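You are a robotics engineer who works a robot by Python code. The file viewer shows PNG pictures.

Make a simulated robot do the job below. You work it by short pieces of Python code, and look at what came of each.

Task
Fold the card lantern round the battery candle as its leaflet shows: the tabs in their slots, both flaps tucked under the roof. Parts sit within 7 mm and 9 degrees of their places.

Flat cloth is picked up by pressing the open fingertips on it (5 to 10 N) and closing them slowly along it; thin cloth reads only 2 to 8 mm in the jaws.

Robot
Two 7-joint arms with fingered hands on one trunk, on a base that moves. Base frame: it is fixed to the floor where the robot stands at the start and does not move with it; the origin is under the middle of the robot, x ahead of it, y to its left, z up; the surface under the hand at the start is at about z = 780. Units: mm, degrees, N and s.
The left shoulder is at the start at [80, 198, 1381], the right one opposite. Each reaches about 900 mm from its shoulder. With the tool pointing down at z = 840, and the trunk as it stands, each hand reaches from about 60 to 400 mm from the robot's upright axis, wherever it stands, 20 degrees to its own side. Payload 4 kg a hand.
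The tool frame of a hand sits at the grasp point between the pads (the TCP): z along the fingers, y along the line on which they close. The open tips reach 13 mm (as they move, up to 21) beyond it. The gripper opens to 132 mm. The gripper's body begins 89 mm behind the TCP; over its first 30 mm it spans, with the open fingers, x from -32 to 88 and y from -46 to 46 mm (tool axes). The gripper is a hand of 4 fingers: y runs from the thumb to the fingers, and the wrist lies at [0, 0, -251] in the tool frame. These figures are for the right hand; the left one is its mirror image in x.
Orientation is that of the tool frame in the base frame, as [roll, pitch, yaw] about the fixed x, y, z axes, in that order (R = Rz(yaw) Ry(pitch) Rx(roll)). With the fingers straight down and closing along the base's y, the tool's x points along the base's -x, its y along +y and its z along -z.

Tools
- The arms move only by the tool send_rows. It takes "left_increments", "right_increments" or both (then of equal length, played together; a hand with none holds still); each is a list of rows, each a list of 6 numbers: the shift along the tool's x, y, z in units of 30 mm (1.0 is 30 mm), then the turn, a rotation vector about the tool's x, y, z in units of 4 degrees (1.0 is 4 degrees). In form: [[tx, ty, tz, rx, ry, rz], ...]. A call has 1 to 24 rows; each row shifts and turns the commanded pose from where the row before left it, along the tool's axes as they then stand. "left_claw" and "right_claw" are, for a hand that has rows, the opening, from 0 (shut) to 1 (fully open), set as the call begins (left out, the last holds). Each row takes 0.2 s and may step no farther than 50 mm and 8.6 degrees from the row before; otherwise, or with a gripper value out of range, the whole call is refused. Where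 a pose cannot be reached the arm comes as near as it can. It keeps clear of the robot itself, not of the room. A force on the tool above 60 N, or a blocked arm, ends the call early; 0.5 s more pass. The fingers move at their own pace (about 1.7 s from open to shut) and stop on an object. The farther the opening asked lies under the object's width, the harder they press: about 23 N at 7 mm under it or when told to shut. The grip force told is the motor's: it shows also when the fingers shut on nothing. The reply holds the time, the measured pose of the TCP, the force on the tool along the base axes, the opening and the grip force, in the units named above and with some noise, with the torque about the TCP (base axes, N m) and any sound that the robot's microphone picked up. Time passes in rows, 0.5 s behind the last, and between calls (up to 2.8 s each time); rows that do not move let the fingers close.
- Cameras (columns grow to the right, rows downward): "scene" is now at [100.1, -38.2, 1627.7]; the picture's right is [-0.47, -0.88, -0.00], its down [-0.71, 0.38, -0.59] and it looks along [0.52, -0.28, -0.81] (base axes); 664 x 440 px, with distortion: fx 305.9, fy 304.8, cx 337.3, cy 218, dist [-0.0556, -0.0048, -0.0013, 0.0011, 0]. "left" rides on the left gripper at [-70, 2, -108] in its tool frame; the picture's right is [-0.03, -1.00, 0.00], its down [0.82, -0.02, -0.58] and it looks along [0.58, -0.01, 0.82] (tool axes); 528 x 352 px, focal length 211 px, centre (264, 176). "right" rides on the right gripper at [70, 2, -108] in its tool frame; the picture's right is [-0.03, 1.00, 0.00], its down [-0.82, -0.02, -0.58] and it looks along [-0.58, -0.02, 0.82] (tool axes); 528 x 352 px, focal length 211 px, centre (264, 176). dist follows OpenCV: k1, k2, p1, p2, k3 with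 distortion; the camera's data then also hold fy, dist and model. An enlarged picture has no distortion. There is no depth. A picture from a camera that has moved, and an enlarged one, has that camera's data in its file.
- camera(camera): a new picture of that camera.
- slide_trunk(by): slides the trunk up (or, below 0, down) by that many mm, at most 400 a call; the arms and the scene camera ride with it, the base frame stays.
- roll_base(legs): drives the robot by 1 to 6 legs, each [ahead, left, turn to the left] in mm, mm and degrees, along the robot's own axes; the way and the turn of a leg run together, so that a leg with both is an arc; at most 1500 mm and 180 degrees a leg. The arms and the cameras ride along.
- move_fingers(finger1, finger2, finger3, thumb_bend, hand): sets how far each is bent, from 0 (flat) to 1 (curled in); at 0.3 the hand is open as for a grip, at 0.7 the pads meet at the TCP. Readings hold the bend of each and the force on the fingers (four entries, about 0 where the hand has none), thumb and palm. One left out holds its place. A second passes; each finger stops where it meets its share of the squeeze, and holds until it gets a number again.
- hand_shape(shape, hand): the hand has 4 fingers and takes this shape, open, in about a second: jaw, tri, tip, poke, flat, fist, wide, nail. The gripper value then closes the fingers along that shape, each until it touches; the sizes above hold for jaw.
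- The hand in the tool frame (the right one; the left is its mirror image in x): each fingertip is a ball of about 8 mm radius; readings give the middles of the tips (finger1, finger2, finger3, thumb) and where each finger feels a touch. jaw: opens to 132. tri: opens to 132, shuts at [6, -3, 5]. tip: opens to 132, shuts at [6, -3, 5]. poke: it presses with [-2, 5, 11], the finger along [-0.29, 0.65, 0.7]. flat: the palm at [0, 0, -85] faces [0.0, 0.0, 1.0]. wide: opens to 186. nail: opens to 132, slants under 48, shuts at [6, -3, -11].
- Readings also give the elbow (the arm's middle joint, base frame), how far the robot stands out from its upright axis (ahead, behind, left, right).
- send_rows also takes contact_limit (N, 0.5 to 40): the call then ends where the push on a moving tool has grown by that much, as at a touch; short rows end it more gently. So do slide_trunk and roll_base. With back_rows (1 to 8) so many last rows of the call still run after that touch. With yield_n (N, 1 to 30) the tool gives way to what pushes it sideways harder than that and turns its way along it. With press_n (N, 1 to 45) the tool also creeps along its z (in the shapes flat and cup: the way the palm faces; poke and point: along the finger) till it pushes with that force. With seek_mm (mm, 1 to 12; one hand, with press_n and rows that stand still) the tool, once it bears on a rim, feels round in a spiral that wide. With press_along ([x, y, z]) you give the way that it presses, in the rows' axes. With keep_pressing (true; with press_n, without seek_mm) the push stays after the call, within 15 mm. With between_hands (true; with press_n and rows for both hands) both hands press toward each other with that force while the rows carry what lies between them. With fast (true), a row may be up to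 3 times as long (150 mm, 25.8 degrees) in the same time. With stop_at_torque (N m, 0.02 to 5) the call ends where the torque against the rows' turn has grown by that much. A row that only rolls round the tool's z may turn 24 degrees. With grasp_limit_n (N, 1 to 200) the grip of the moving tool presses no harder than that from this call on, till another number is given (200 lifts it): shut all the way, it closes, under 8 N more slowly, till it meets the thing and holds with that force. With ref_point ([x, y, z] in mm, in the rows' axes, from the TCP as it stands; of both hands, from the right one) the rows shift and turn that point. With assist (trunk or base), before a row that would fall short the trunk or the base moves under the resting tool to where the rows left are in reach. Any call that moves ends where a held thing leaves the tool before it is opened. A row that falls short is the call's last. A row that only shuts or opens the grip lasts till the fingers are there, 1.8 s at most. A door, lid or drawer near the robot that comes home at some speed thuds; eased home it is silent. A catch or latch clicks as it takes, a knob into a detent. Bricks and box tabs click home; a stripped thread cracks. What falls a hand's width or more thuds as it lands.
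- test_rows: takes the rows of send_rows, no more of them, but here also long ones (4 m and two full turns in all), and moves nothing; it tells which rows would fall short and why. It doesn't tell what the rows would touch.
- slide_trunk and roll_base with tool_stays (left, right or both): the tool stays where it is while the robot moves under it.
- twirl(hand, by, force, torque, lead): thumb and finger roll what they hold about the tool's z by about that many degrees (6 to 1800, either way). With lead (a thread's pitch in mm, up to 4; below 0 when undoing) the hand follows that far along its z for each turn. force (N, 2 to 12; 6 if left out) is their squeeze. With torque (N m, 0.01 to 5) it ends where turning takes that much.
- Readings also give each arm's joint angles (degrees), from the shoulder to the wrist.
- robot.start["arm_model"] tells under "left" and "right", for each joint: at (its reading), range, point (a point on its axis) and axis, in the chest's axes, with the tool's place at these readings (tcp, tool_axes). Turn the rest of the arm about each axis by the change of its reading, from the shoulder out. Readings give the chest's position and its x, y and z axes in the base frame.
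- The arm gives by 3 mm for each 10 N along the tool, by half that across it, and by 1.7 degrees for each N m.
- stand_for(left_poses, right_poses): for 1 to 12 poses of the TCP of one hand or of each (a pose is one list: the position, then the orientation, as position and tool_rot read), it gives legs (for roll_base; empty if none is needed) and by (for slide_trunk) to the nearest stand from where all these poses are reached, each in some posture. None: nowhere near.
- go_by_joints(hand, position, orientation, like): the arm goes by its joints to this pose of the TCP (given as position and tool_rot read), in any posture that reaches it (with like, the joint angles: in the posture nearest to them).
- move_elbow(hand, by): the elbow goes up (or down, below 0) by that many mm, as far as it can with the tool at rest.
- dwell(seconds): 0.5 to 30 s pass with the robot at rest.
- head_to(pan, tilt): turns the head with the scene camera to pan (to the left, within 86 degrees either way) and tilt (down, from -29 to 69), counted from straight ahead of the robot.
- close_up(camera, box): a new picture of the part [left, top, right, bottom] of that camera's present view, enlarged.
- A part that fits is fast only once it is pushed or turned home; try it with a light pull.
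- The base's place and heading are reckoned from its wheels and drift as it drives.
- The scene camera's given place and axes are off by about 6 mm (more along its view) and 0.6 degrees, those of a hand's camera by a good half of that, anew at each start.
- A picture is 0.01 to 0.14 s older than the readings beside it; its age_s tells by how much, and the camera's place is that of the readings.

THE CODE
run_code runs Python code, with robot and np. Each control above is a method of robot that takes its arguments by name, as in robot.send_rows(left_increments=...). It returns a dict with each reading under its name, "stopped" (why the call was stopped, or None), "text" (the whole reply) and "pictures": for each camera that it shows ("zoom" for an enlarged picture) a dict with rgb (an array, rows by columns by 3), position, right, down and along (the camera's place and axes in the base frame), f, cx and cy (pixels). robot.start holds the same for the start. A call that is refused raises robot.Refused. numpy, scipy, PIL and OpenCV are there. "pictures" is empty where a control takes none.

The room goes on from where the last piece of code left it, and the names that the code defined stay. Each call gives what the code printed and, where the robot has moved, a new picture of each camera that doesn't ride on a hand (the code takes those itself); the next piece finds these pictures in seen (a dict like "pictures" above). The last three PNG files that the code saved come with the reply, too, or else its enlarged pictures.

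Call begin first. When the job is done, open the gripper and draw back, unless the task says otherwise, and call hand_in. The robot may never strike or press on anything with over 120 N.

Request:
begin()

```text
The code runs in /workdir/runs/start0.
clock: 0.0
left_position: [453.2, -76.2, 978.3]
left_tool_rot: [-179.9, 0.1, -180.0]
left_force: [-0.7, 0.8, -0.9]
left_torque: [-0.01, 0.0, 0.01]
left_gripper_width: 131.7
left_finger_force: 0.1
left_shape: jaw
left_bend: [0.3, 0.3, 0.3, 0.3]
left_finger forces: [0.1, 0.0, 0.1, 0.1, 0.0, 0.0]
left_fingertips: [[-18.6, 74.1, 4.9], [18.2, 74.6, 4.8], [19.1, -73.5, 4.8], [-18.1, -73.7, 4.9]]
left_joint angles: [-36.3, 11.0, 32.7, 74.2, 106.7, 162.9, -127.0]
left_elbow: [218.3, 93.0, 1118.7]
right_position: [297.2, -438.9, 1019.4]
right_tool_rot: [179.9, 0.0, -180.0]
right_force: [0.6, -0.8, 0.8]
right_torque: [-0.01, 0.01, 0.03]
right_gripper_width: 131.8
right_finger_force: 0.2
right_shape: jaw
right_bend: [0.3, 0.3, 0.3, 0.3]
right_finger forces: [0.0, 0.1, 0.0, 0.0, 0.1, 0.1]
right_fingertips: [[19.1, 73.6, 5.6], [-17.5, 73.4, 4.7], [-17.7, -74.4, 5.0], [17.6, -74.2, 4.8]]
right_joint angles: [48.2, -41.8, 87.8, 71.0, 109.8, 159.7, -28.4]
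right_elbow: [104.0, -223.5, 1163.8]
trunk travel left (down, up): [-790.0, 50.0]
robot x, y, heading: [0.1, -0.7, 0.1]
stands out: [548.0, 275.0, 291.0, 522.0]
chest position: [1.4, -2.1, 1380.7]
chest axes: [[1.0, 0.0, -0.0015], [0.0, 1.0, 0.0012], [0.0015, -0.0012, 1.0]]
head pan, tilt: [-28.2, 53.9]
at 0 s; pictures: scene
```

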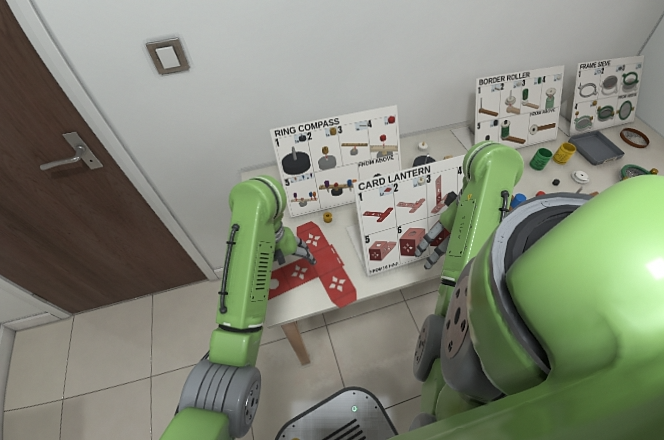

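```python
from PIL import Image
import cv2, json
print(robot.start.keys())
print({k:v for k,v in robot.start['pictures']['scene'].items() if k!='rgb'})
def save(p,name,scale=1):
    im=Image.fromarray(np.asarray(p['rgb']).astype(np.uint8))
    if scale!=1: im=im.resize((int(im.width*scale),int(im.height*scale)),Image.LANCZOS)
    im.save(name)
r=robot.close_up(camera='scene',box=[340,150,490,285]); save(r['pictures']['zoom'],'a.png'); print(r['text'])
r=robot.camera(camera='left'); save(r['pictures']['left'],'b.png',2)
r=robot.camera(camera='right'); save(r['pictures']['right'],'c.png',2)
print(json.dumps(robot.start['arm_model']))
```

```text
dict_keys(['stopped', 'text', 'clock', 'left_position', 'left_tool_rot', 'left_force', 'left_torque', 'left_gripper_width', 'left_finger_force', 'left_shape', 'left_bend', 'left_finger forces', 'left_fingertips', 'left_joint angles', 'left_elbow', 'right_position', 'right_tool_rot', 'right_force', 'right_torque', 'right_gripper_width', 'right_finger_force', 'right_shape', 'right_bend', 'right_finger forces', 'right_fingertips', 'right_joint angles', 'right_elbow', 'trunk travel left (down, up)', 'robot x, y, heading', 'stands out', 'chest position', 'chest axes', 'head pan, tilt', 'pictures', 'arm_model'])
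{'position': array([ 100.1,  -38.2, 1627.7]), 'right': array([-4.731e-01, -8.810e-01, -3.000e-04]), 'down': array([-0.7123,  0.3827, -0.5883]), 'along': array([ 0.5184, -0.2781, -0.8086]), 'f': 305.9, 'cx': 337.3, 'cy': 218.0, 'fy': 304.8, 'dist': array([-0.0556, -0.0048, -0.0013,  0.0011,  0.    ]), 'model': 'radial', 'age_s': 0.088}
3.20 times; it has an f, cx and cy of its own
{"left": {"at": [-36.28, 10.96, 32.7, 74.21, 106.71, 162.93, -127.03], "range": [[-107.0, 107.0], [-66.0, 124.0], [-26.0, 95.0], [2.0, 147.0], [-164.0, 164.0], [-164.0, 164.0], [-172.0, 172.0]], "point": [[77.7, 199.3, 100.1], [77.9, 199.2, 0.0], [103.9, 180.1, -164.8], [218.5, 95.9, -261.1], [301.7, 34.9, -247.1], [449.4, -73.5, -149.7], [449.5, -73.6, -219.7]], "axis": [[-0.0015, 0.0012, 1.0], [-0.5917, -0.8062, 0.0001], [-0.5917, -0.8062, 0.0001], [-0.5917, -0.8062, 0.0001], [-0.7119, 0.5224, -0.4694], [-0.5225, 0.6924, 0.4976], [-0.0024, 0.0019, 1.0]], "slides": [false, false, false, false, false, false, false], "tcp": [450.0, -74.0, -401.1], "tool_axes": [[-1.0, 0.0003, -0.0024], [0.0003, 1.0, -0.0019], [0.0024, -0.0019, -1.0]]}, "right": {"at": [48.15, -41.79, 87.78, 71.04, 109.8, 159.69, -28.35], "range": [[-107.0, 107.0], [-66.0, 124.0], [-26.0, 95.0], [2.0, 147.0], [-164.0, 164.0], [-164.0, 164.0], [-172.0, 172.0]], "point": [[77.7, -195.8, 100.5], [77.9, -195.9, 0.5], [3.4, -112.7, -124.9], [100.8, -221.4, -215.4], [169.8, -298.4, -202.9], [292.9, -435.9, -108.3], [293.2, -436.0, -178.3]], "axis": [[0.0015, -0.0012, -1.0], [-0.7449, -0.6672, -0.0003], [-0.7449, -0.6672, -0.0003], [-0.7449, -0.6672, -0.0003], [0.5936, -0.663, 0.4562], [0.7636, -0.4126, -0.4967], [0.0038, -0.0014, -1.0]], "slides": [false, false, false, false, false, false, false], "tcp": [293.9, -436.3, -359.6], "tool_axes":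 [[-1.0, 0.0008, -0.0038], [0.0008, 1.0, -0.0014], [0.0038, -0.0014, -1.0]]}}
at 0 s; pictures: a.png, b.png, c.png
```

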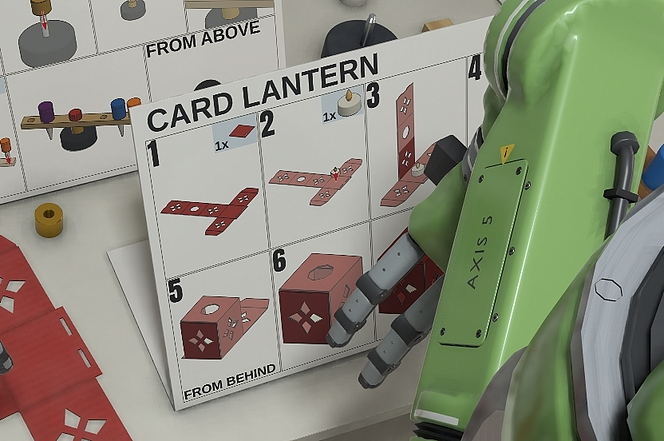

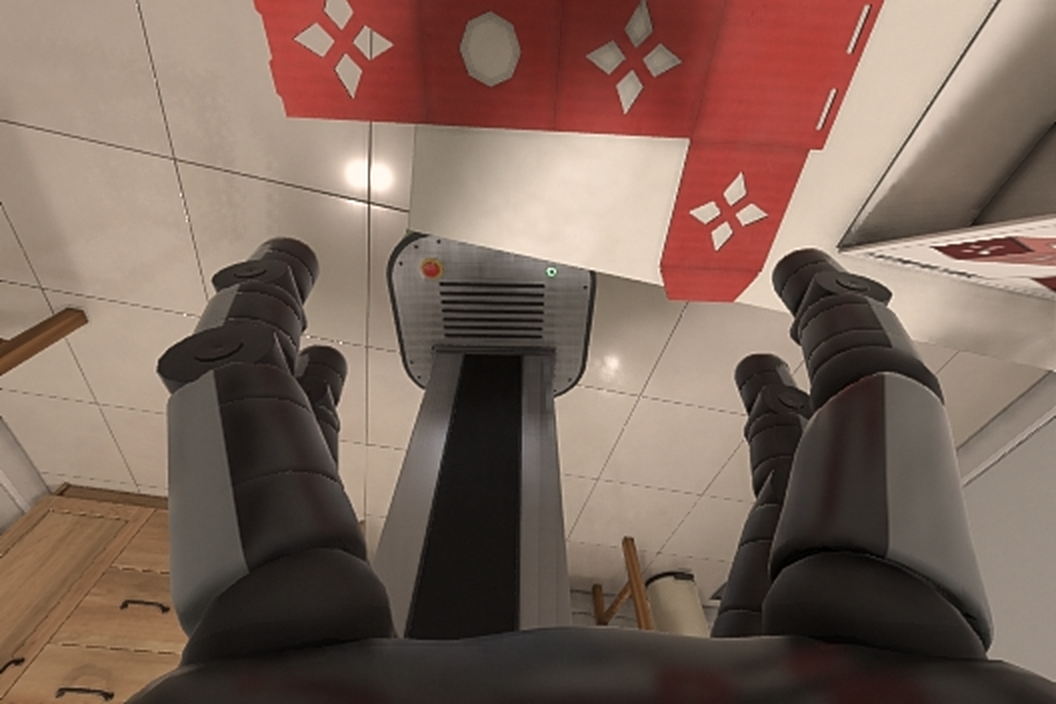

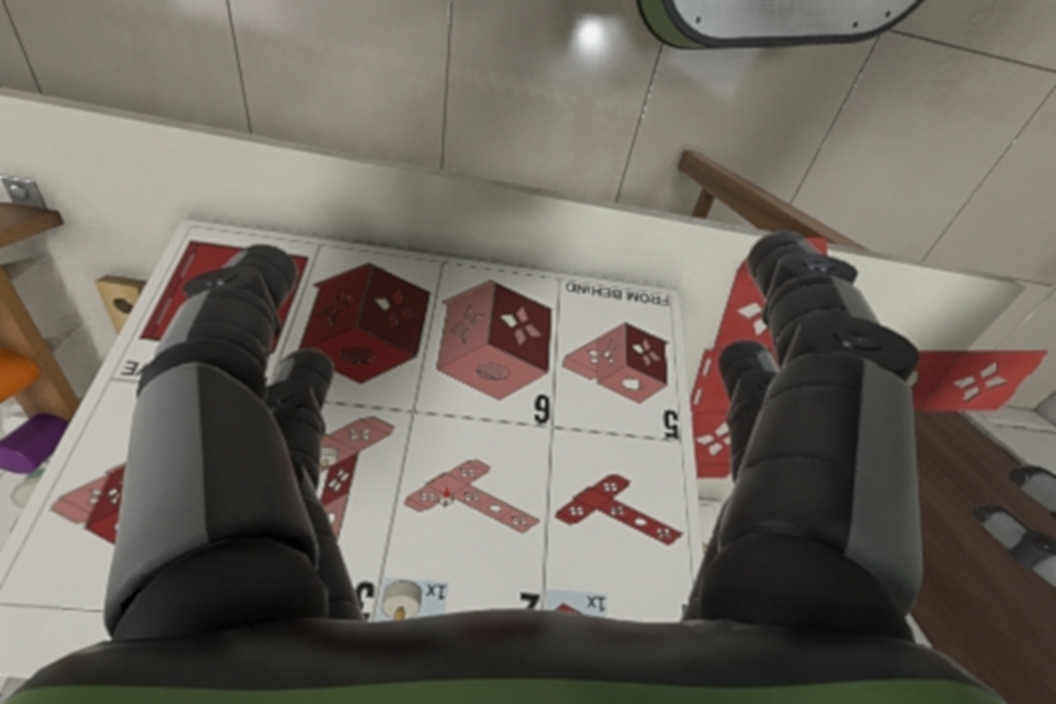

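```python
from scipy.spatial.transform import Rotation as Rot
np.set_printoptions(precision=1,suppress=True)
S={'last':robot.start}
def upd(r):
    if 'left_position' in r: S['last']=r
    return r
def rpy2R(a): return Rot.from_euler('xyz',a,degrees=True).as_matrix()
def R2rpy(R): return Rot.from_matrix(R).as_euler('xyz',degrees=True)
def pose(h,r=None):
    r=r or S['last']; return np.array(r[h+'_position'],float), rpy2R(r[h+'_tool_rot'])
CMD={h:pose(h) for h in ('left','right')}
def sync(h): CMD[h]=pose(h)
def rows_for(p0,R0,path):
    rows=[]
    for p,R in path:
        d=R0.T@(np.array(p,float)-p0); rv=Rot.from_matrix(R0.T@R).as_rotvec(degrees=True)
        rows.append(list(d/30)+list(rv/4)); p0=np.array(p,float);R0=R
    return [[float(x) for x in r] for r in rows]
def interp(p0,R0,p1,R1,step=30,ang=7,n=None):
    p1=np.array(p1,float); rv=Rot.from_matrix(R0.T@R1).as_rotvec(degrees=True)
    n=n or max(1,int(np.ceil(max(np.linalg.norm(p1-p0)/step,np.linalg.norm(rv)/ang))))
    return [(p0+(p1-p0)*(i/n),R0@Rot.from_rotvec(rv*i/n,degrees=True).as_matrix()) for i in range(1,n+1)]
def brief(r,h):
    print(h,'pos',np.array(r[h+'_position']),'rot',np.array(r[h+'_tool_rot']),'F',np.array(r[h+'_force']),'w',r[h+'_gripper_width'],'ff',r[h+'_finger forces'],'stop',r['stopped'], 't',r['clock'])
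def extra(r):
    for l in r['text'].split('\n'):
        if not any(l.startswith(k) for k in ('left_','right_','clock','trunk travel','robot x','stands out','chest ','head pan')): print('   >',l)
def play(h,path,claw=None,quiet=False,**kw):
    r=None
    for i in range(0,len(path),24):
        seg=path[i:i+24]
        rows=rows_for(*CMD[h],seg)
        a={h+'_increments':rows}; a.update(kw)
        if claw is not None: a[h+'_claw']=claw
        r=upd(robot.send_rows(**a))
        CMD[h]=(np.array(seg[-1][0],float),seg[-1][1])
        if r['stopped'] or 'press_n' in kw or 'yield_n' in kw:
            sync(h)
            if r['stopped']: break
    if not quiet: brief(r,h); extra(r)
    return r
def go(h,p=None,R=None,step=30,ang=7,claw=None,n=None,**kw):
    p0,R0=CMD[h]
    return play(h,interp(p0,R0,p0 if p is None else p,R0 if R is None else R,step,ang,n),claw,**kw)
def test(h,p,R):
    p0,R0=CMD[h]
    path=interp(p0,R0,p,R,n=8)
    r=robot.test_rows(**{h+'_increments':rows_for(p0,R0,path)}); print(r['text']); return r
p,R=CMD['right']
r=go('right',[200,-520,1150])
print(r['text'])
r=robot.close_up(camera='scene',box=[345,145,505,280]); save(r['pictures']['zoom'],'a.png',1.5)
r=robot.camera(camera='right'); save(r['pictures']['right'],'c.png',2)
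```

```text
right pos [ 276.1 -453.6 1042.8] rot [-179.9    0.3  179.9] F [-0.3 -0.8  0.5] w 131.8 ff [0.0, 0.0, 0.1, 0.1, 0.0, 0.1] stop None t 1.5
   > right hand out of reach, approached as far as the arm can: row 2 (row 2: joint 3, 6 at its end (1 is at the shoulder); short by 17.0 mm and 0.0 degrees)
   > right joints allow a turn about the tool's z of: [200.0, -130.0]
clock: 1.5
left_position: [453.3, -76.4, 978.1]
left_tool_rot: [180.0, 0.0, -180.0]
left_force: [0.3, -0.4, 0.1]
left_torque: [0.02, -0.02, -0.01]
left_gripper_width: 131.7
left_finger_force: 0.0
left_shape: jaw
left_bend: [0.3, 0.3, 0.3, 0.3]
left_finger forces: [0.1, 0.0, 0.0, 0.1, 0.1, 0.1]
left_fingertips: [[-18.6, 74.1, 4.9], [18.2, 74.6, 4.8], [19.1, -73.5, 4.8], [-18.1, -73.7, 4.9]]
left_joint angles: [-36.3, 11.1, 32.6, 74.1, 106.7, 162.9, -127.0]
left_elbow: [219.3, 94.3, 1116.7]
right_position: [276.1, -453.6, 1042.8]
right_tool_rot: [-179.9, 0.3, 179.9]
right_force: [-0.3, -0.8, 0.5]
right_torque: [-0.02, -0.06, 0.0]
right_gripper_width: 131.8
right_finger_force: 0.0
right_shape: jaw
right_bend: [0.3, 0.3, 0.3, 0.3]
right_finger forces: [0.0, 0.0, 0.1, 0.1, 0.0, 0.1]
right_fingertips: [[19.1, 73.6, 5.6], [-17.5, 73.4, 4.7], [-17.7, -74.4, 5.0], [17.6, -74.2, 4.8]]
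right_joint angles: [52.8, -45.2, 95.8, 67.5, 107.3, 162.7, -35.7]
right_elbow: [101.6, -224.8, 1186.1]
right hand out of reach, approached as far as the arm can: row 2 (row 2: joint 3, 6 at its end (1 is at the shoulder); short by 17.0 mm and 0.0 degrees)
right joints allow a turn about the tool's z of: [200.0, -130.0]
trunk travel left (down, up): [-790.0, 50.0]
robot x, y, heading: [0.1, -0.7, 0.1]
stands out: [548.0, 275.0, 291.0, 537.0]
chest position: [1.2, -2.1, 1380.7]
chest axes: [[1.0, 0.0, -0.0014], [0.0, 1.0, 0.0012], [0.0014, -0.0012, 1.0]]
head pan, tilt: [-28.2, 53.9]
at 2 s; pictures: scene, a.png, c.png
```

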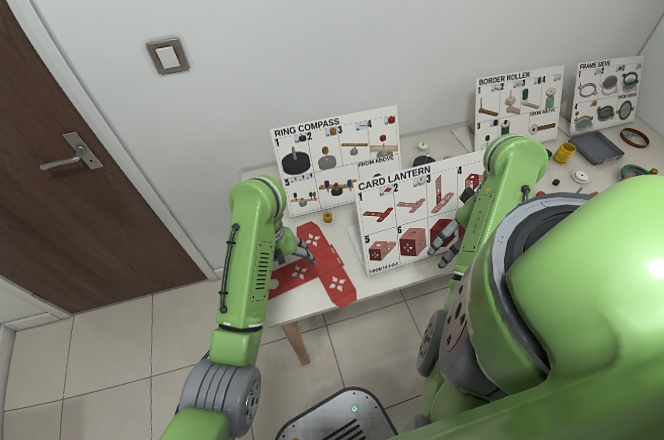

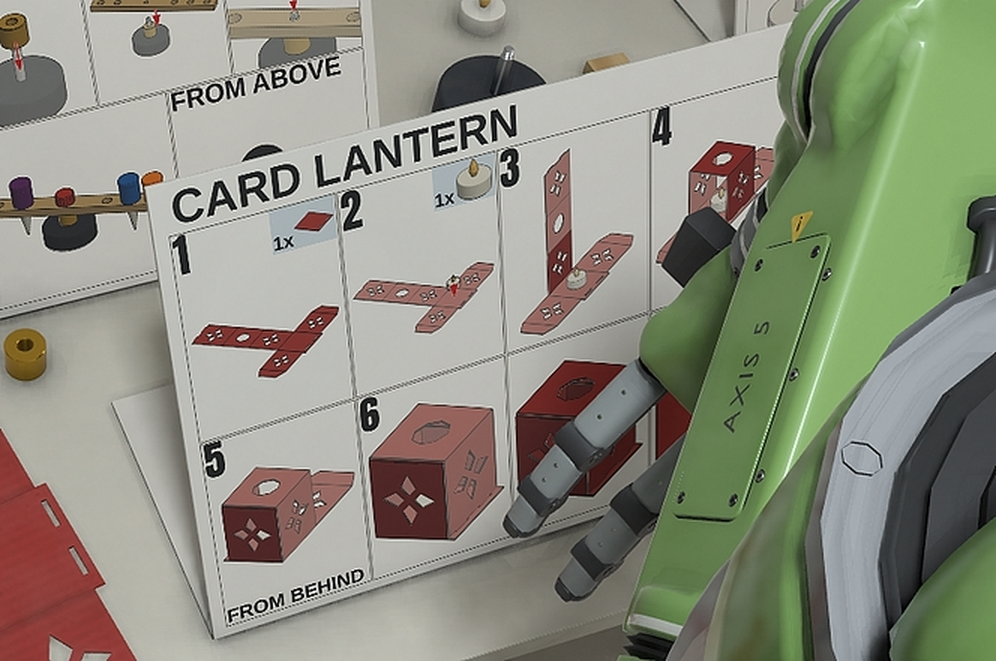

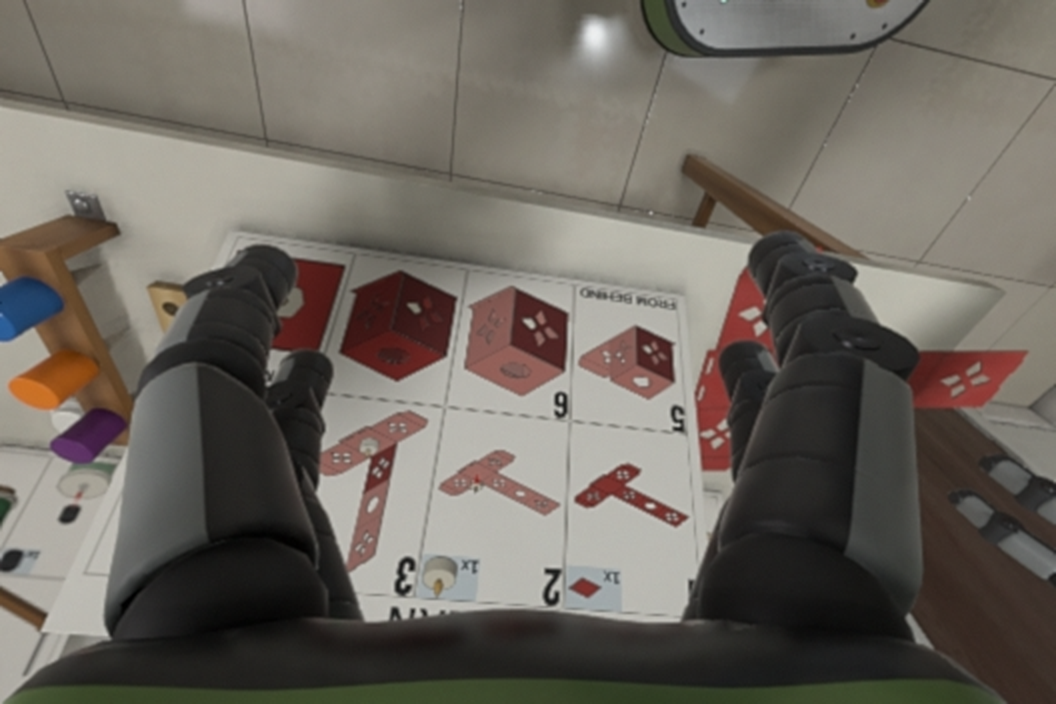

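```python
sync('right')
from scipy.optimize import least_squares
AM=robot.start['arm_model']
def chest(r=None):
    r=r or S['last']; return np.array(r['chest position'],float), np.array(r['chest axes'],float).T
def rodr(a,th):
    K=np.array([[0,-a[2],a[1]],[a[2],0,-a[0]],[-a[1],a[0],0]]); return np.eye(3)+np.sin(th)*K+(1-np.cos(th))*K@K
MM={h:dict(at=np.array(AM[h]['at']),P=np.array(AM[h]['point']),A=np.array([np.array(a)/np.linalg.norm(a) for a in AM[h]['axis']]),tcp=np.array(AM[h]['tcp']),T=Rot.from_matrix(np.array(AM[h]['tool_axes']).T).as_matrix(),rng=np.array(AM[h]['range'])) for h in AM}
def fk(h,q,ch=None,pts=False):
    m=MM[h]; c,C=ch or chest(); R=np.eye(3); t=np.zeros(3); P=[]
    for i in range(7):
        P.append(c+C@(R@m['P'][i]+t))
        Ri=rodr(m['A'][i],np.radians(q[i]-m['at'][i])); ti=m['P'][i]-Ri@m['P'][i]
        t=R@ti+t; R=R@Ri
    p=c+C@(R@m['tcp']+t); Rt=C@R@m['T']
    return (p,Rt,np.array(P)) if pts else (p,Rt)
for h in MM:
    p,R=fk(h,S['last'][h+'_joint angles']); print(p,R2rpy(R),pose(h)[0])
def ik(h,p,R,q0=None,ch=None,tries=1,margin=2,w=0.02):
    m=MM[h]; lo=m['rng'][:,0]+margin; hi=m['rng'][:,1]-margin
    q0=np.array(S['last'][h+'_joint angles'] if q0 is None else q0,float); best=None
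    rs=np.random.RandomState(0)
    for k in range(tries):
        qi=np.clip(q0,lo+.01,hi-.01) if k==0 else rs.uniform(lo,hi)
        def f(q):
            pp,RR=fk(h,q,ch); return np.r_[pp-p,4*Rot.from_matrix(R.T@RR).as_rotvec(degrees=True),w*(q-qi)]
        s=least_squares(f,qi,bounds=(lo,hi),max_nfev=60); e=np.linalg.norm(s.fun[:6])
        if best is None or e<best[1]-0.3: best=(s.x,e)
        if e<0.7: break
    return best
def toolR(z,y):
    z=np.array(z,float); z/=np.linalg.norm(z); y=np.array(y,float); y=y-z*(y@z); y/=np.linalg.norm(y); return np.c_[np.cross(y,z),y,z]
RD=toolR([0,0,-1],[0,1,0])
import time; t=time.time()
for p in ([200,-600,1030],[100,-600,1030],[50,-620,1000],[300,-650,1050]):
    print(p,ik('right',np.array(p),RD))
for p in ([450,200,1000],[400,300,1000],[350,400,1000]):
    print(p,ik('left',np.array(p),RD))
print(time.time()-t)
```

```text
[450.9 -75.8 978.7] [180.   0. 180.] [453.3 -76.4 978.1]
[ 274.5 -452.9 1044.4] [-179.9    0.5 -180. ] [ 276.1 -453.6 1042.8]
[200, -600, 1030] (array([ 73.3, -13.9,  80.7,  48.3, 114.8, 154. , -48.5]), np.float64(0.00889198131522694))
[100, -600, 1030] (array([ 87. , -20.4,  86.5,  48.2, 116.4, 152.1, -60.6]), np.float64(0.009620905666601091))
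[50, -620, 1000] (array([ 94. , -13.9,  77. ,  48.3, 122.2, 145. , -61.7]), np.float64(0.010445465525882014))
[300, -650, 1050] (array([ 64. ,  13.4,  61.3,  39.7, 116.2, 152.3, -37.7]), np.float64(0.016568036941424835))
[450, 200, 1000] (array([   0.5,  -23.1,   71.6,   69.1,  107.6,  162. , -162.9]), np.float64(0.016789912322422537))
[400, 300, 1000] (array([  17.8,  -38.5,   85.6,   66.6,  117.8,  150.5, -170. ]), np.float64(0.028295778907642156))
[350, 400, 1000] (array([  34.2,  -47.2,   93. ,   62.9,  129.7,  132.5, -170. ]), np.float64(25.741332126039403))
0.4219095706939697
at 2 s; pictures: none, as the robot has not moved
```

```python
r=go('right',[240,-560,1035]); r=go('right',[80,-640,1030])
r=go('left',[430,230,1000])
r=robot.close_up(camera='scene',box=[350,135,530,285]); save(r['pictures']['zoom'],'a.png',1.5)
r=robot.close_up(camera='scene',box=[200,200,380,320]); save(r['pictures']['zoom'],'b.png',1.5)
```

```text
right pos [ 241.9 -560.9 1036.2] rot [ 180.     0.4 -180. ] F [ 0.7 -0.4 -0.2] w 131.8 ff [0.1, 0.0, 0.0, 0.0, 0.1, 0.0] stop None t 3.4
   > right joints allow a turn about the tool's z of: [220.0, -130.0]
right pos [  80.7 -642.1 1031.6] rot [ 179.9    0.6 -180. ] F [-0.2  1.1  0.3] w 131.8 ff [0.1, 0.1, 0.0, 0.1, 0.1, 0.1] stop None t 5.1
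   > right joints allow a turn about the tool's z of: [240.0, -120.0]
left pos [ 428.8  229.1 1000.5] rot [-179.8    0.1 -180. ] F [0.2 0.4 0.7] w 131.7 ff [0.0, 0.1, 0.0, 0.0, 0.1, 0.1] stop None t 7.7
   > left joints allow a turn about the tool's z of: [20.0, -340.0]
at 8 s; pictures: scene, a.png, b.png
```

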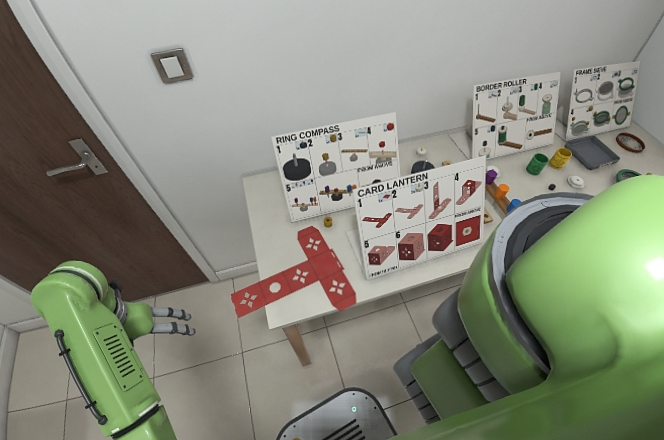

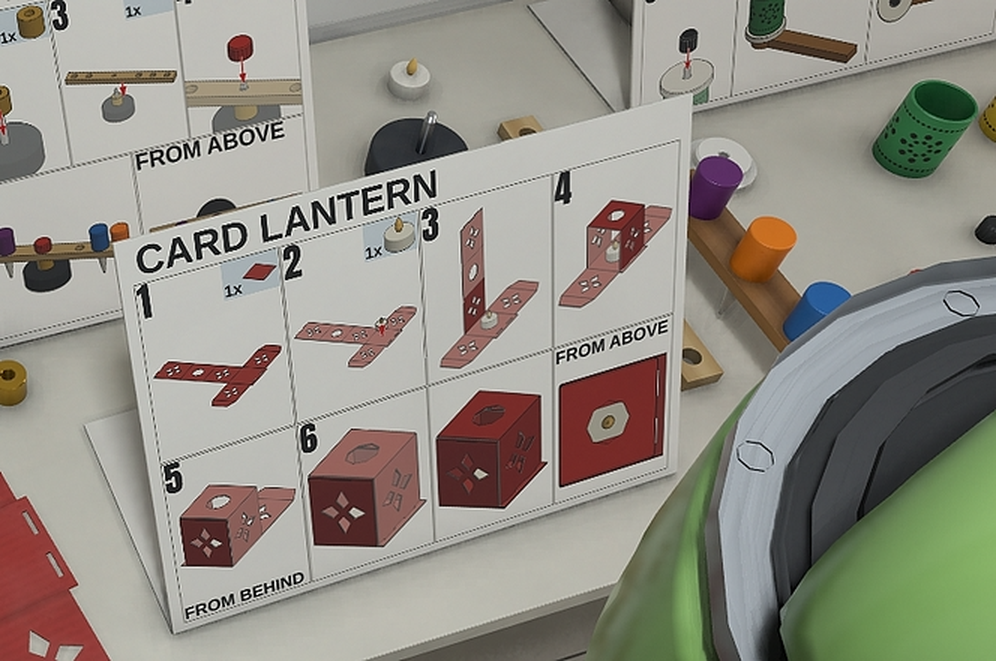

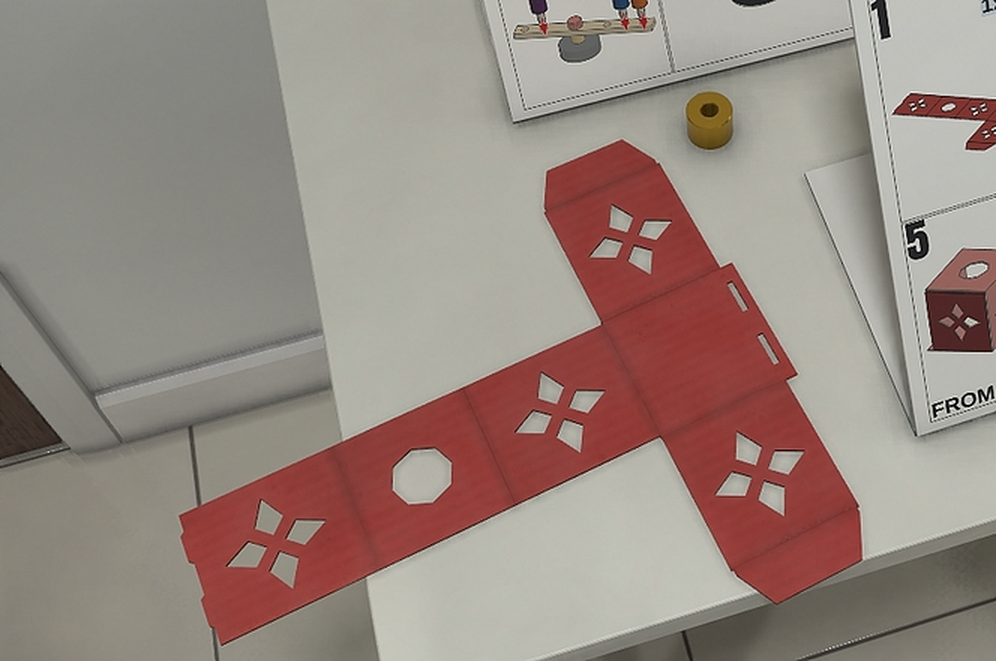

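```python
r=robot.close_up(camera='scene',box=[355,175,460,245]); save(r['pictures']['zoom'],'a.png',1.8)
r=robot.close_up(camera='scene',box=[410,160,500,220]); save(r['pictures']['zoom'],'b.png',1.8)
r=robot.close_up(camera='scene',box=[360,205,490,285]); save(r['pictures']['zoom'],'c.png',1.8)
```

```text
at 8 s; pictures: a.png, b.png, c.png
```

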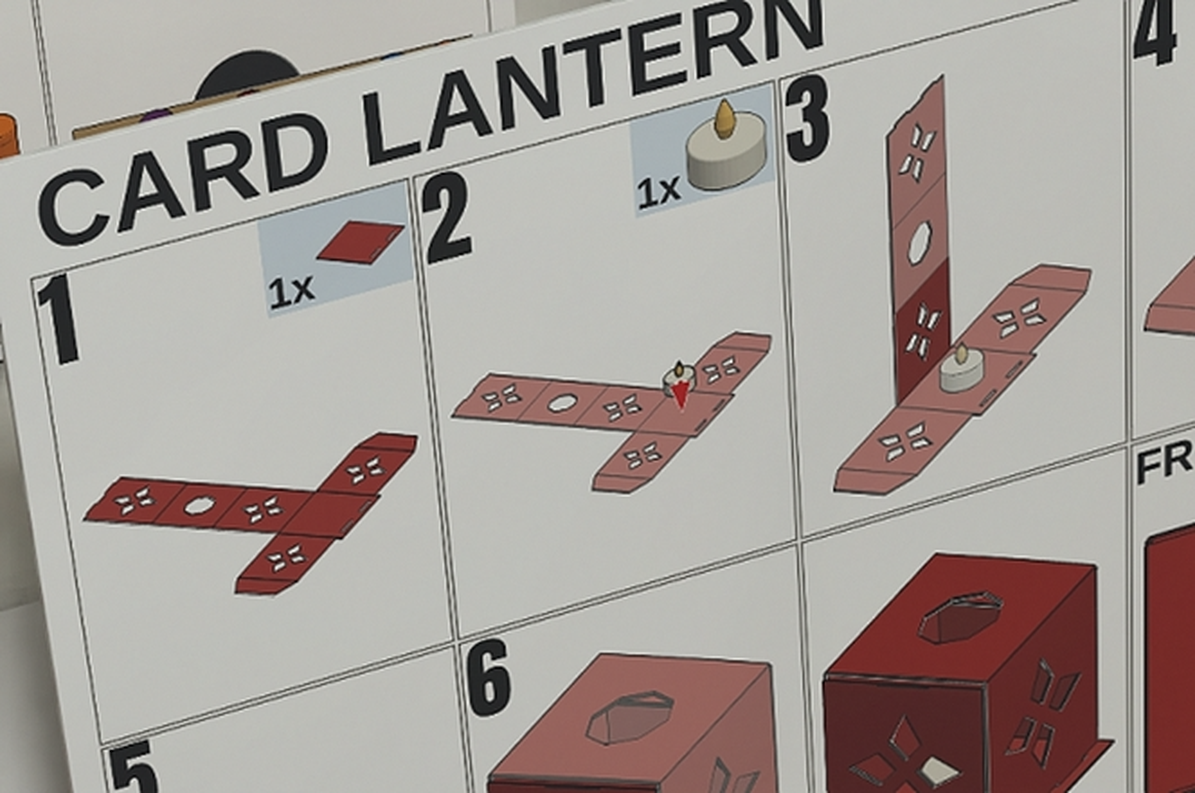

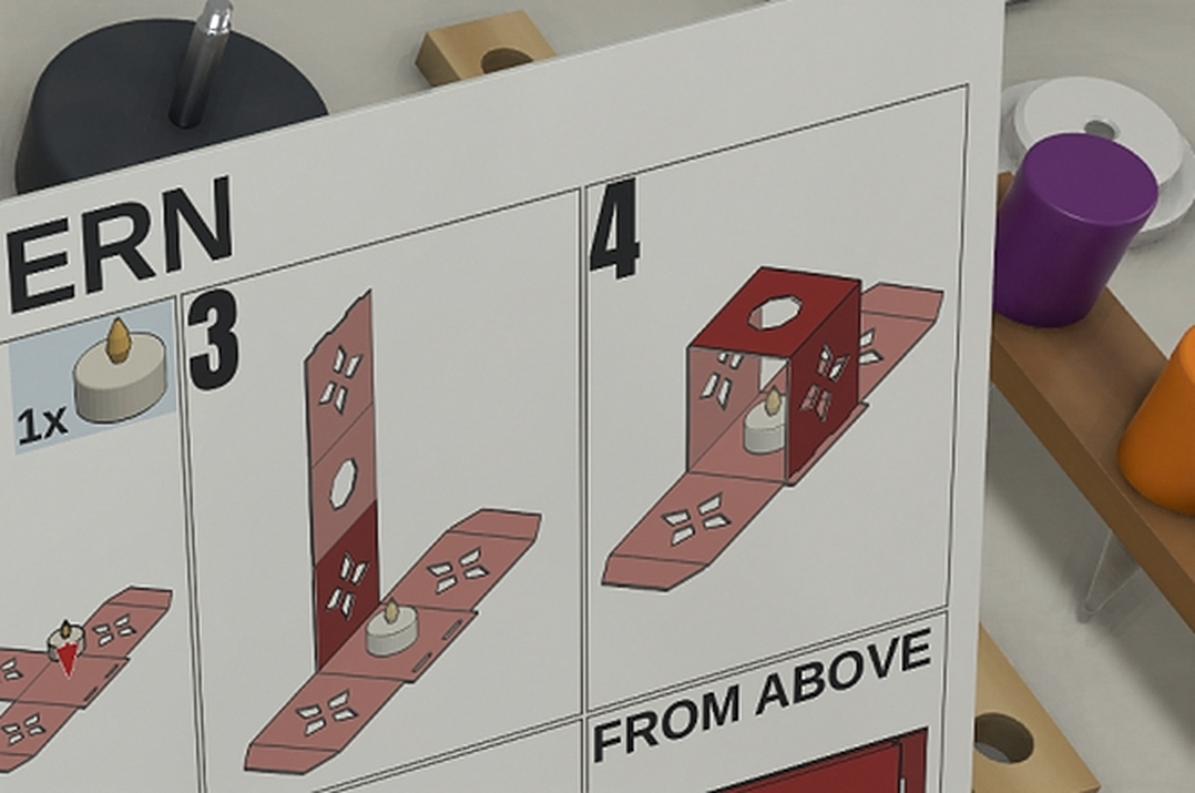

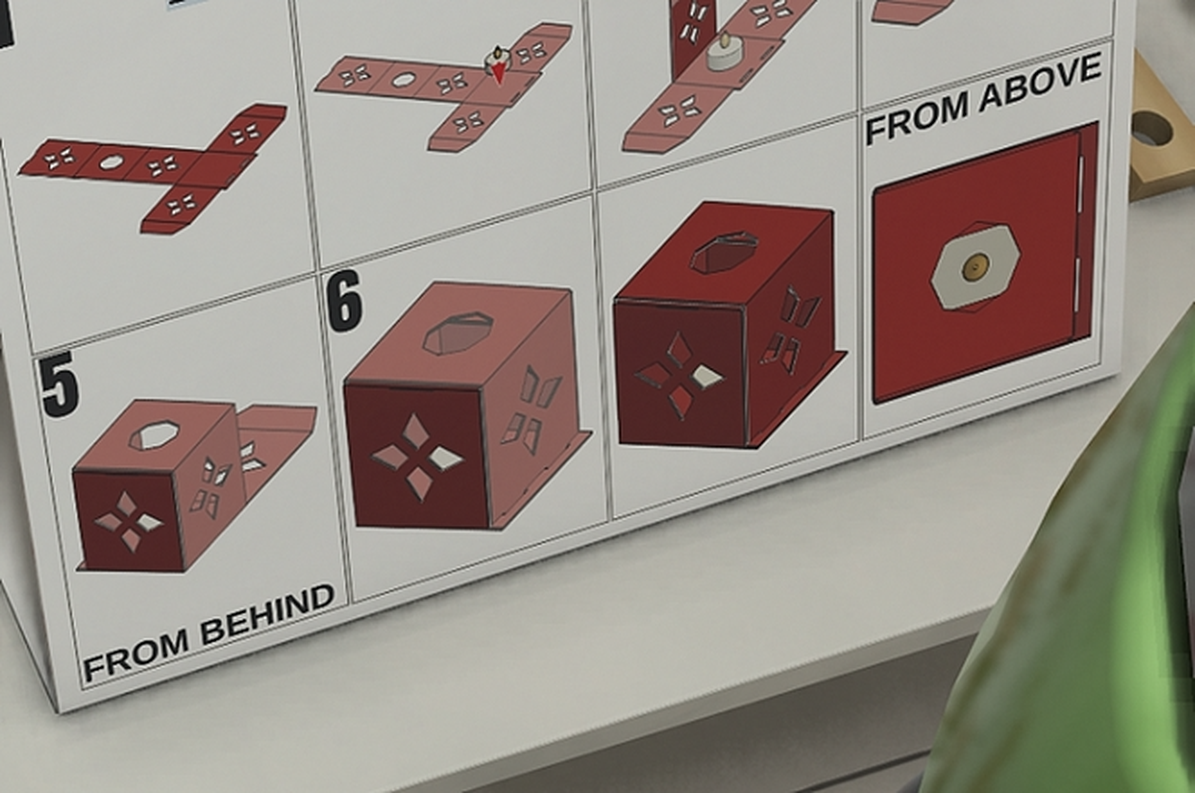

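```python
def ray(pic,u,v):
    fy=pic.get('fy',pic['f'])
    x=(u-pic['cx'])/pic['f']; y=(v-pic['cy'])/fy
    if 'dist' in pic and pic['dist'] is not None and np.any(pic['dist']):
        K=np.array([[pic['f'],0,pic['cx']],[0,fy,pic['cy']],[0,0,1]])
        x,y=cv2.undistortPoints(np.array([[[u,v]]],float),K,np.array(pic['dist'],float))[0,0]
    d=np.array(pic['along'])+x*np.array(pic['right'])+y*np.array(pic['down']); return np.array(pic['position'],float),d/np.linalg.norm(d)
def bp(pic,u,v,z=780,s=1):
    o,d=ray(pic,(u+.5)/s-.5,(v+.5)/s-.5); return o+d*(z-o[2])/d[2]
def proj(pic,P,s=1):
    d=np.atleast_2d(P)-np.array(pic['position']); z=d@np.array(pic['along']); x=d@np.array(pic['right'])/z; y=d@np.array(pic['down'])/z
    if 'dist' in pic and pic['dist'] is not None:
        k1,k2,p1,p2,k3=pic['dist']; r2=x*x+y*y; g=1+k1*r2+k2*r2*r2+k3*r2**3
        x,y=x*g+2*p1*x*y+p2*(r2+2*x*x),y*g+p1*(r2+2*y*y)+2*p2*x*y
    return (np.c_[pic['cx']+pic['f']*x,pic['cy']+pic.get('fy',pic['f'])*y]+.5)*s-.5
def tri(rays):
    A=np.zeros((3,3));b=np.zeros(3)
    for o,d in rays:
        M=np.eye(3)-np.outer(d,d);A+=M;b+=M@o
    p=np.linalg.solve(A,b); return p,[float(np.linalg.norm(np.cross(p-o,d))) for o,d in rays]
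def zoom(cam,box,name=None,s=1.5):
    p=robot.close_up(camera=cam,box=[int(b) for b in box])['pictures']['zoom']
    if name: save(p,name,s)
    return p
def cam(c,name=None,s=2):
    p=robot.camera(camera=c)['pictures'][c]
    if name: save(p,name,s)
    return p
z0=zoom('scene',[200,200,380,320],'b.png')
pts={'tabwall_far':(180,516),'tabwall_near':(222,643),'c3far':(335,447),'c3near':(379,570),'c2far':(467,386),'c2near':(516,503),'c1far':(603,323),'c1near':(661,436),'lipfar':(730,263),'lipnear':(797,375),'farflapL':(546,210),'farflapR':(660,164),'fartipL':(547,171),'fartipR':(622,140),'nearflapL':(732,571),'nearflapR':(859,508),'neartipL':(777,602),'neartipR':(862,559),'slot1a':(728,283),'slot1b':(746,310),'slot2a':(759,334),'slot2b':(777,363),'yellow':(710,135),'leafletfootfar':(805,174),'leafletfootnear':(917,434),'ringleaflet':(513,122),'tableL1':(266,0),'tableL2':(381,660),'tableF1':(545,660),'tableF2':(990,505)}
for k,(u,v) in pts.items(): print(k,bp(z0,u,v,780,1.5))
z1=zoom('scene',[350,135,530,285])
print('candle',bp(z1,409,85,790,1.5),'dark base',bp(z1,415,160,800,1.5))
for k,(u,v) in {'leafBL':(174,632),'leafBR':(676,472),}.items(): print(k,bp(z1,u,v,780,1.5))
sc=seen['scene']
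for k,(u,v) in {'tab far left':(244,176),'tab near left':(270,329),'ringBL':(292,221),'borderBL':(472,159),'wallfloor':(235,272)}.items(): print(k,bp(sc,u,v,780),bp(sc,u,v,0))
```

```text
tabwall_far [560.2  80.3 780. ]
tabwall_near [480.8  81.1 780. ]
c3far [558.6  -9.5 780. ]
c3near [478.9  -6.2 780. ]
c2far [558.5 -90.3 780. ]
c2near [478.9 -87.1 780. ]
c1far [ 558.4 -177.7  780. ]
c1near [ 476.7 -176.1  780. ]
lipfar [ 559.2 -263.8  780. ]
lipnear [ 473.5 -263.3  780. ]
farflapL [ 647.7 -180.   780. ]
farflapR [ 645.  -258.3  780. ]
fartipL [ 674.3 -192.4  780. ]
fartipR [ 673.3 -244.9  780. ]
nearflapL [ 387.5 -175.2  780. ]
nearflapR [ 385.8 -254.1  780. ]
neartipL [ 360.9 -188.6  780. ]
neartipR [ 359.8 -240.9  780. ]
slot1a [ 547.3 -256.2  780. ]
slot1b [ 525.7 -257.2  780. ]
slot2a [ 507.8 -256.4  780. ]
slot2b [ 485.9 -256.7  780. ]
yellow [ 649.9 -296.7  780. ]
leafletfootfar [ 594.4 -336.2  780. ]
leafletfootnear [ 408.4 -305.8  780. ]
ringleaflet [ 719.8 -188.5  780. ]
tableL1 [895.  -79.4 780. ]
tableL2 [432.5  10.  780. ]
tableF1 [391.6 -66.1 780. ]
tableF2 [ 352.8 -319.3  780. ]
candle [ 784.9 -803.   790. ] dark base [ 693.6 -737.1  800. ]
leafBL [ 408.2 -306.4  780. ]
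leafBR [ 337.6 -722.4  780. ]
tab far left [1018.1 -110.8  780. ] [1837.4 -176.2    0. ]
tab near left [407.7  12.8 780. ] [683.   57.6   0. ]
ringBL [ 724.8 -192.4  780. ] [1282.7 -330.4    0. ]
borderBL [ 664.  -979.2  780. ] [ 1167.7 -1818.5     0. ]
wallfloor [627.   46.4 780. ] [1097.8  121.2    0. ]
at 8 s; pictures: b.png
```

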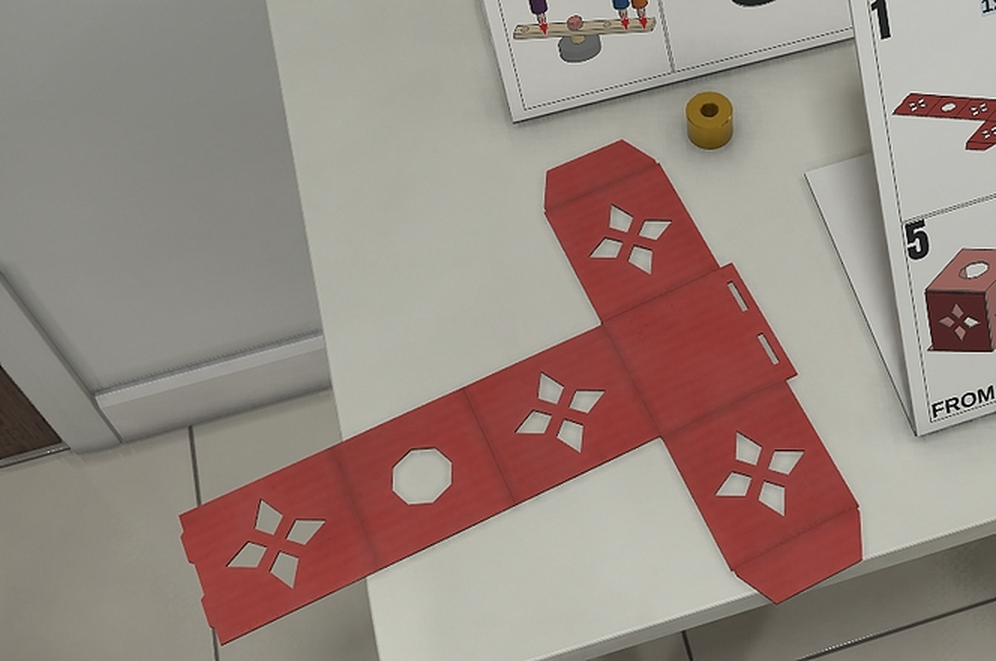

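```python
z=zoom('scene',[380,115,480,185],'a.png',1.5)
z=zoom('scene',[470,50,664,220],'b.png',1.5)
z=zoom('scene',[230,100,420,240],'c.png',1.5)
```

```text
at 8 s; pictures: a.png, b.png, c.png
```

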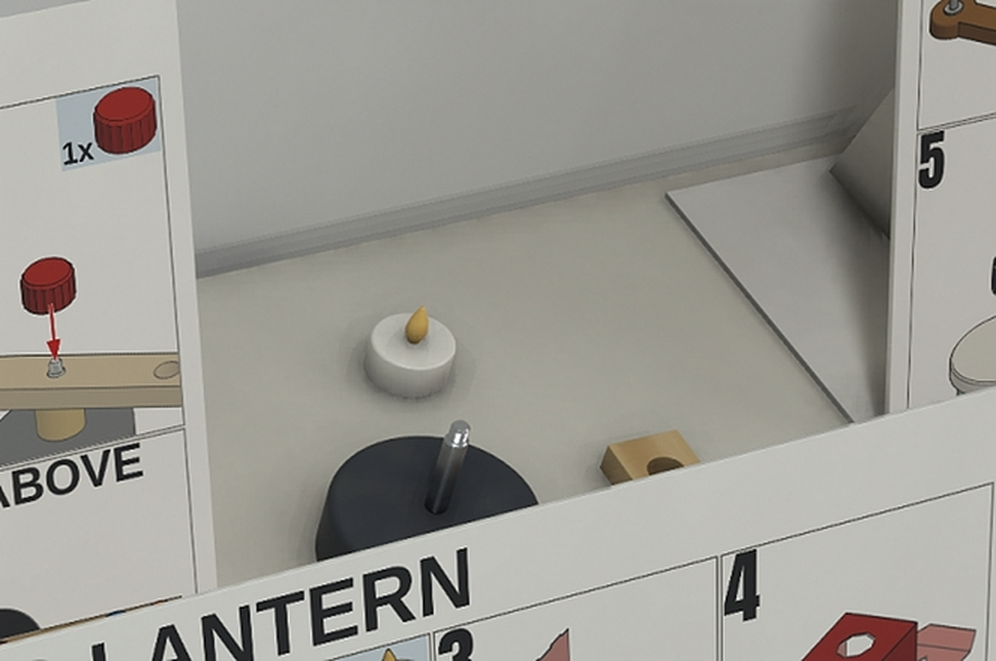

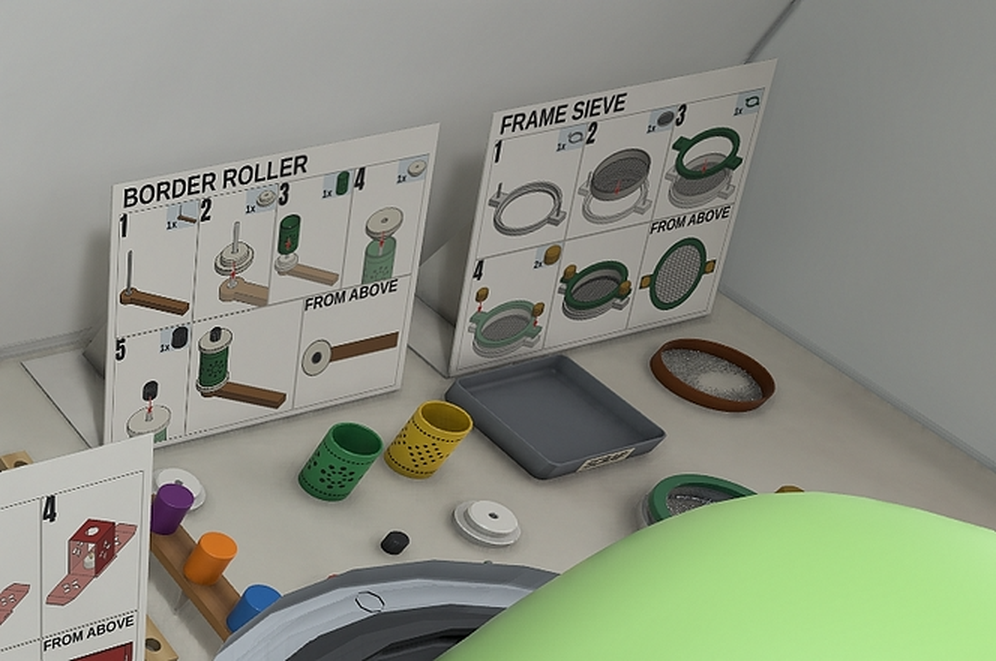

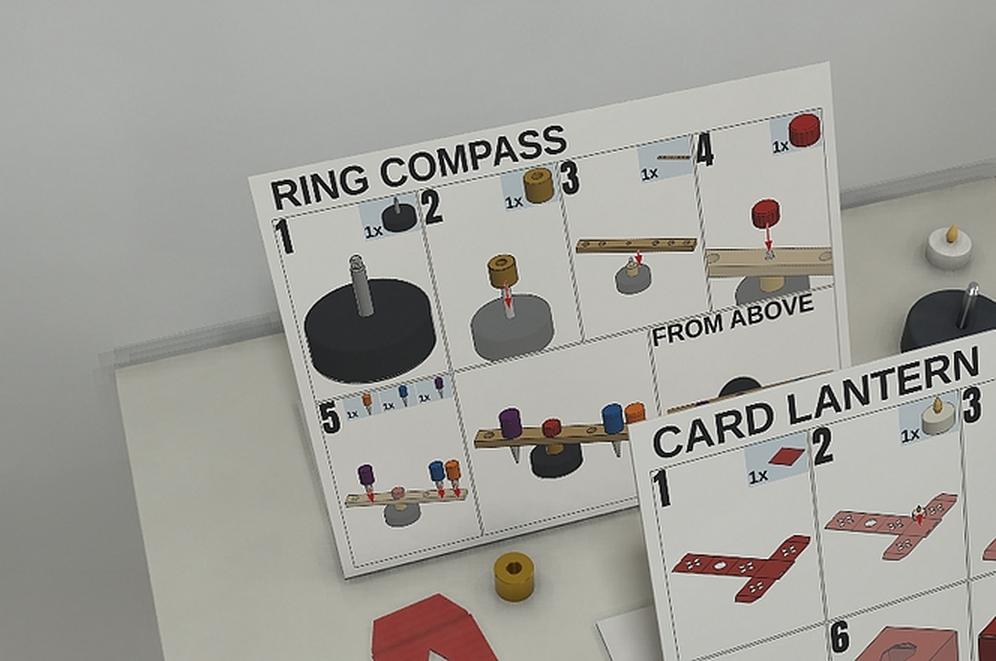

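```python
def plane_hit(pic,u,v,P0,n,s=1):
    o,d=ray(pic,(u+.5)/s-.5,(v+.5)/s-.5); n=np.array(n,float); return o+d*((np.array(P0)-o)@n)/(d@n)
e=np.array([338-408,-722+306,0.]);e/=np.linalg.norm(e)
print('TR',plane_hit(z1,693,94,[337.6,-722.4,780],e,1.5),'TL',plane_hit(z1,111,242,[408.2,-306.4,780],e,1.5))
BL=bp(z,345,578,780,1.5);print('ringBL',BL)
print('ring TR',plane_hit(z,829,62,BL+420*e,e,1.5),'TL',plane_hit(z,248,177,BL,e,1.5))
print('table far', bp(z,117,367,780,1.5),bp(z,990,178,780,1.5))
print('border foot',bp(z1,527,3,780,1.5))
r=upd(robot.head_to(pan=-10,tilt=69)); save(cam('scene'),'a.png',1.5)
r=upd(robot.head_to(pan=60,tilt=50)); save(cam('scene'),'b.png',1.5)
r=upd(robot.head_to(pan=-80,tilt=35)); save(cam('scene'),'c.png',1.5)
r=upd(robot.head_to(pan=-28,tilt=54))
```

```text
TR [ 487.2 -747.6 1040.1] TL [ 564.8 -332.8 1032.4]
ringBL [ 719.8 -188.7  780. ]
ring TR [ 784.2 -625.4 1045.2] TL [ 826.8 -206.7 1073. ]
table far [1012.8 -105.2  780. ] [ 858.8 -910.9  780. ]
border foot [ 835.2 -996.5  780. ]
at 15 s; pictures: scene, a.png, b.png, c.png
```

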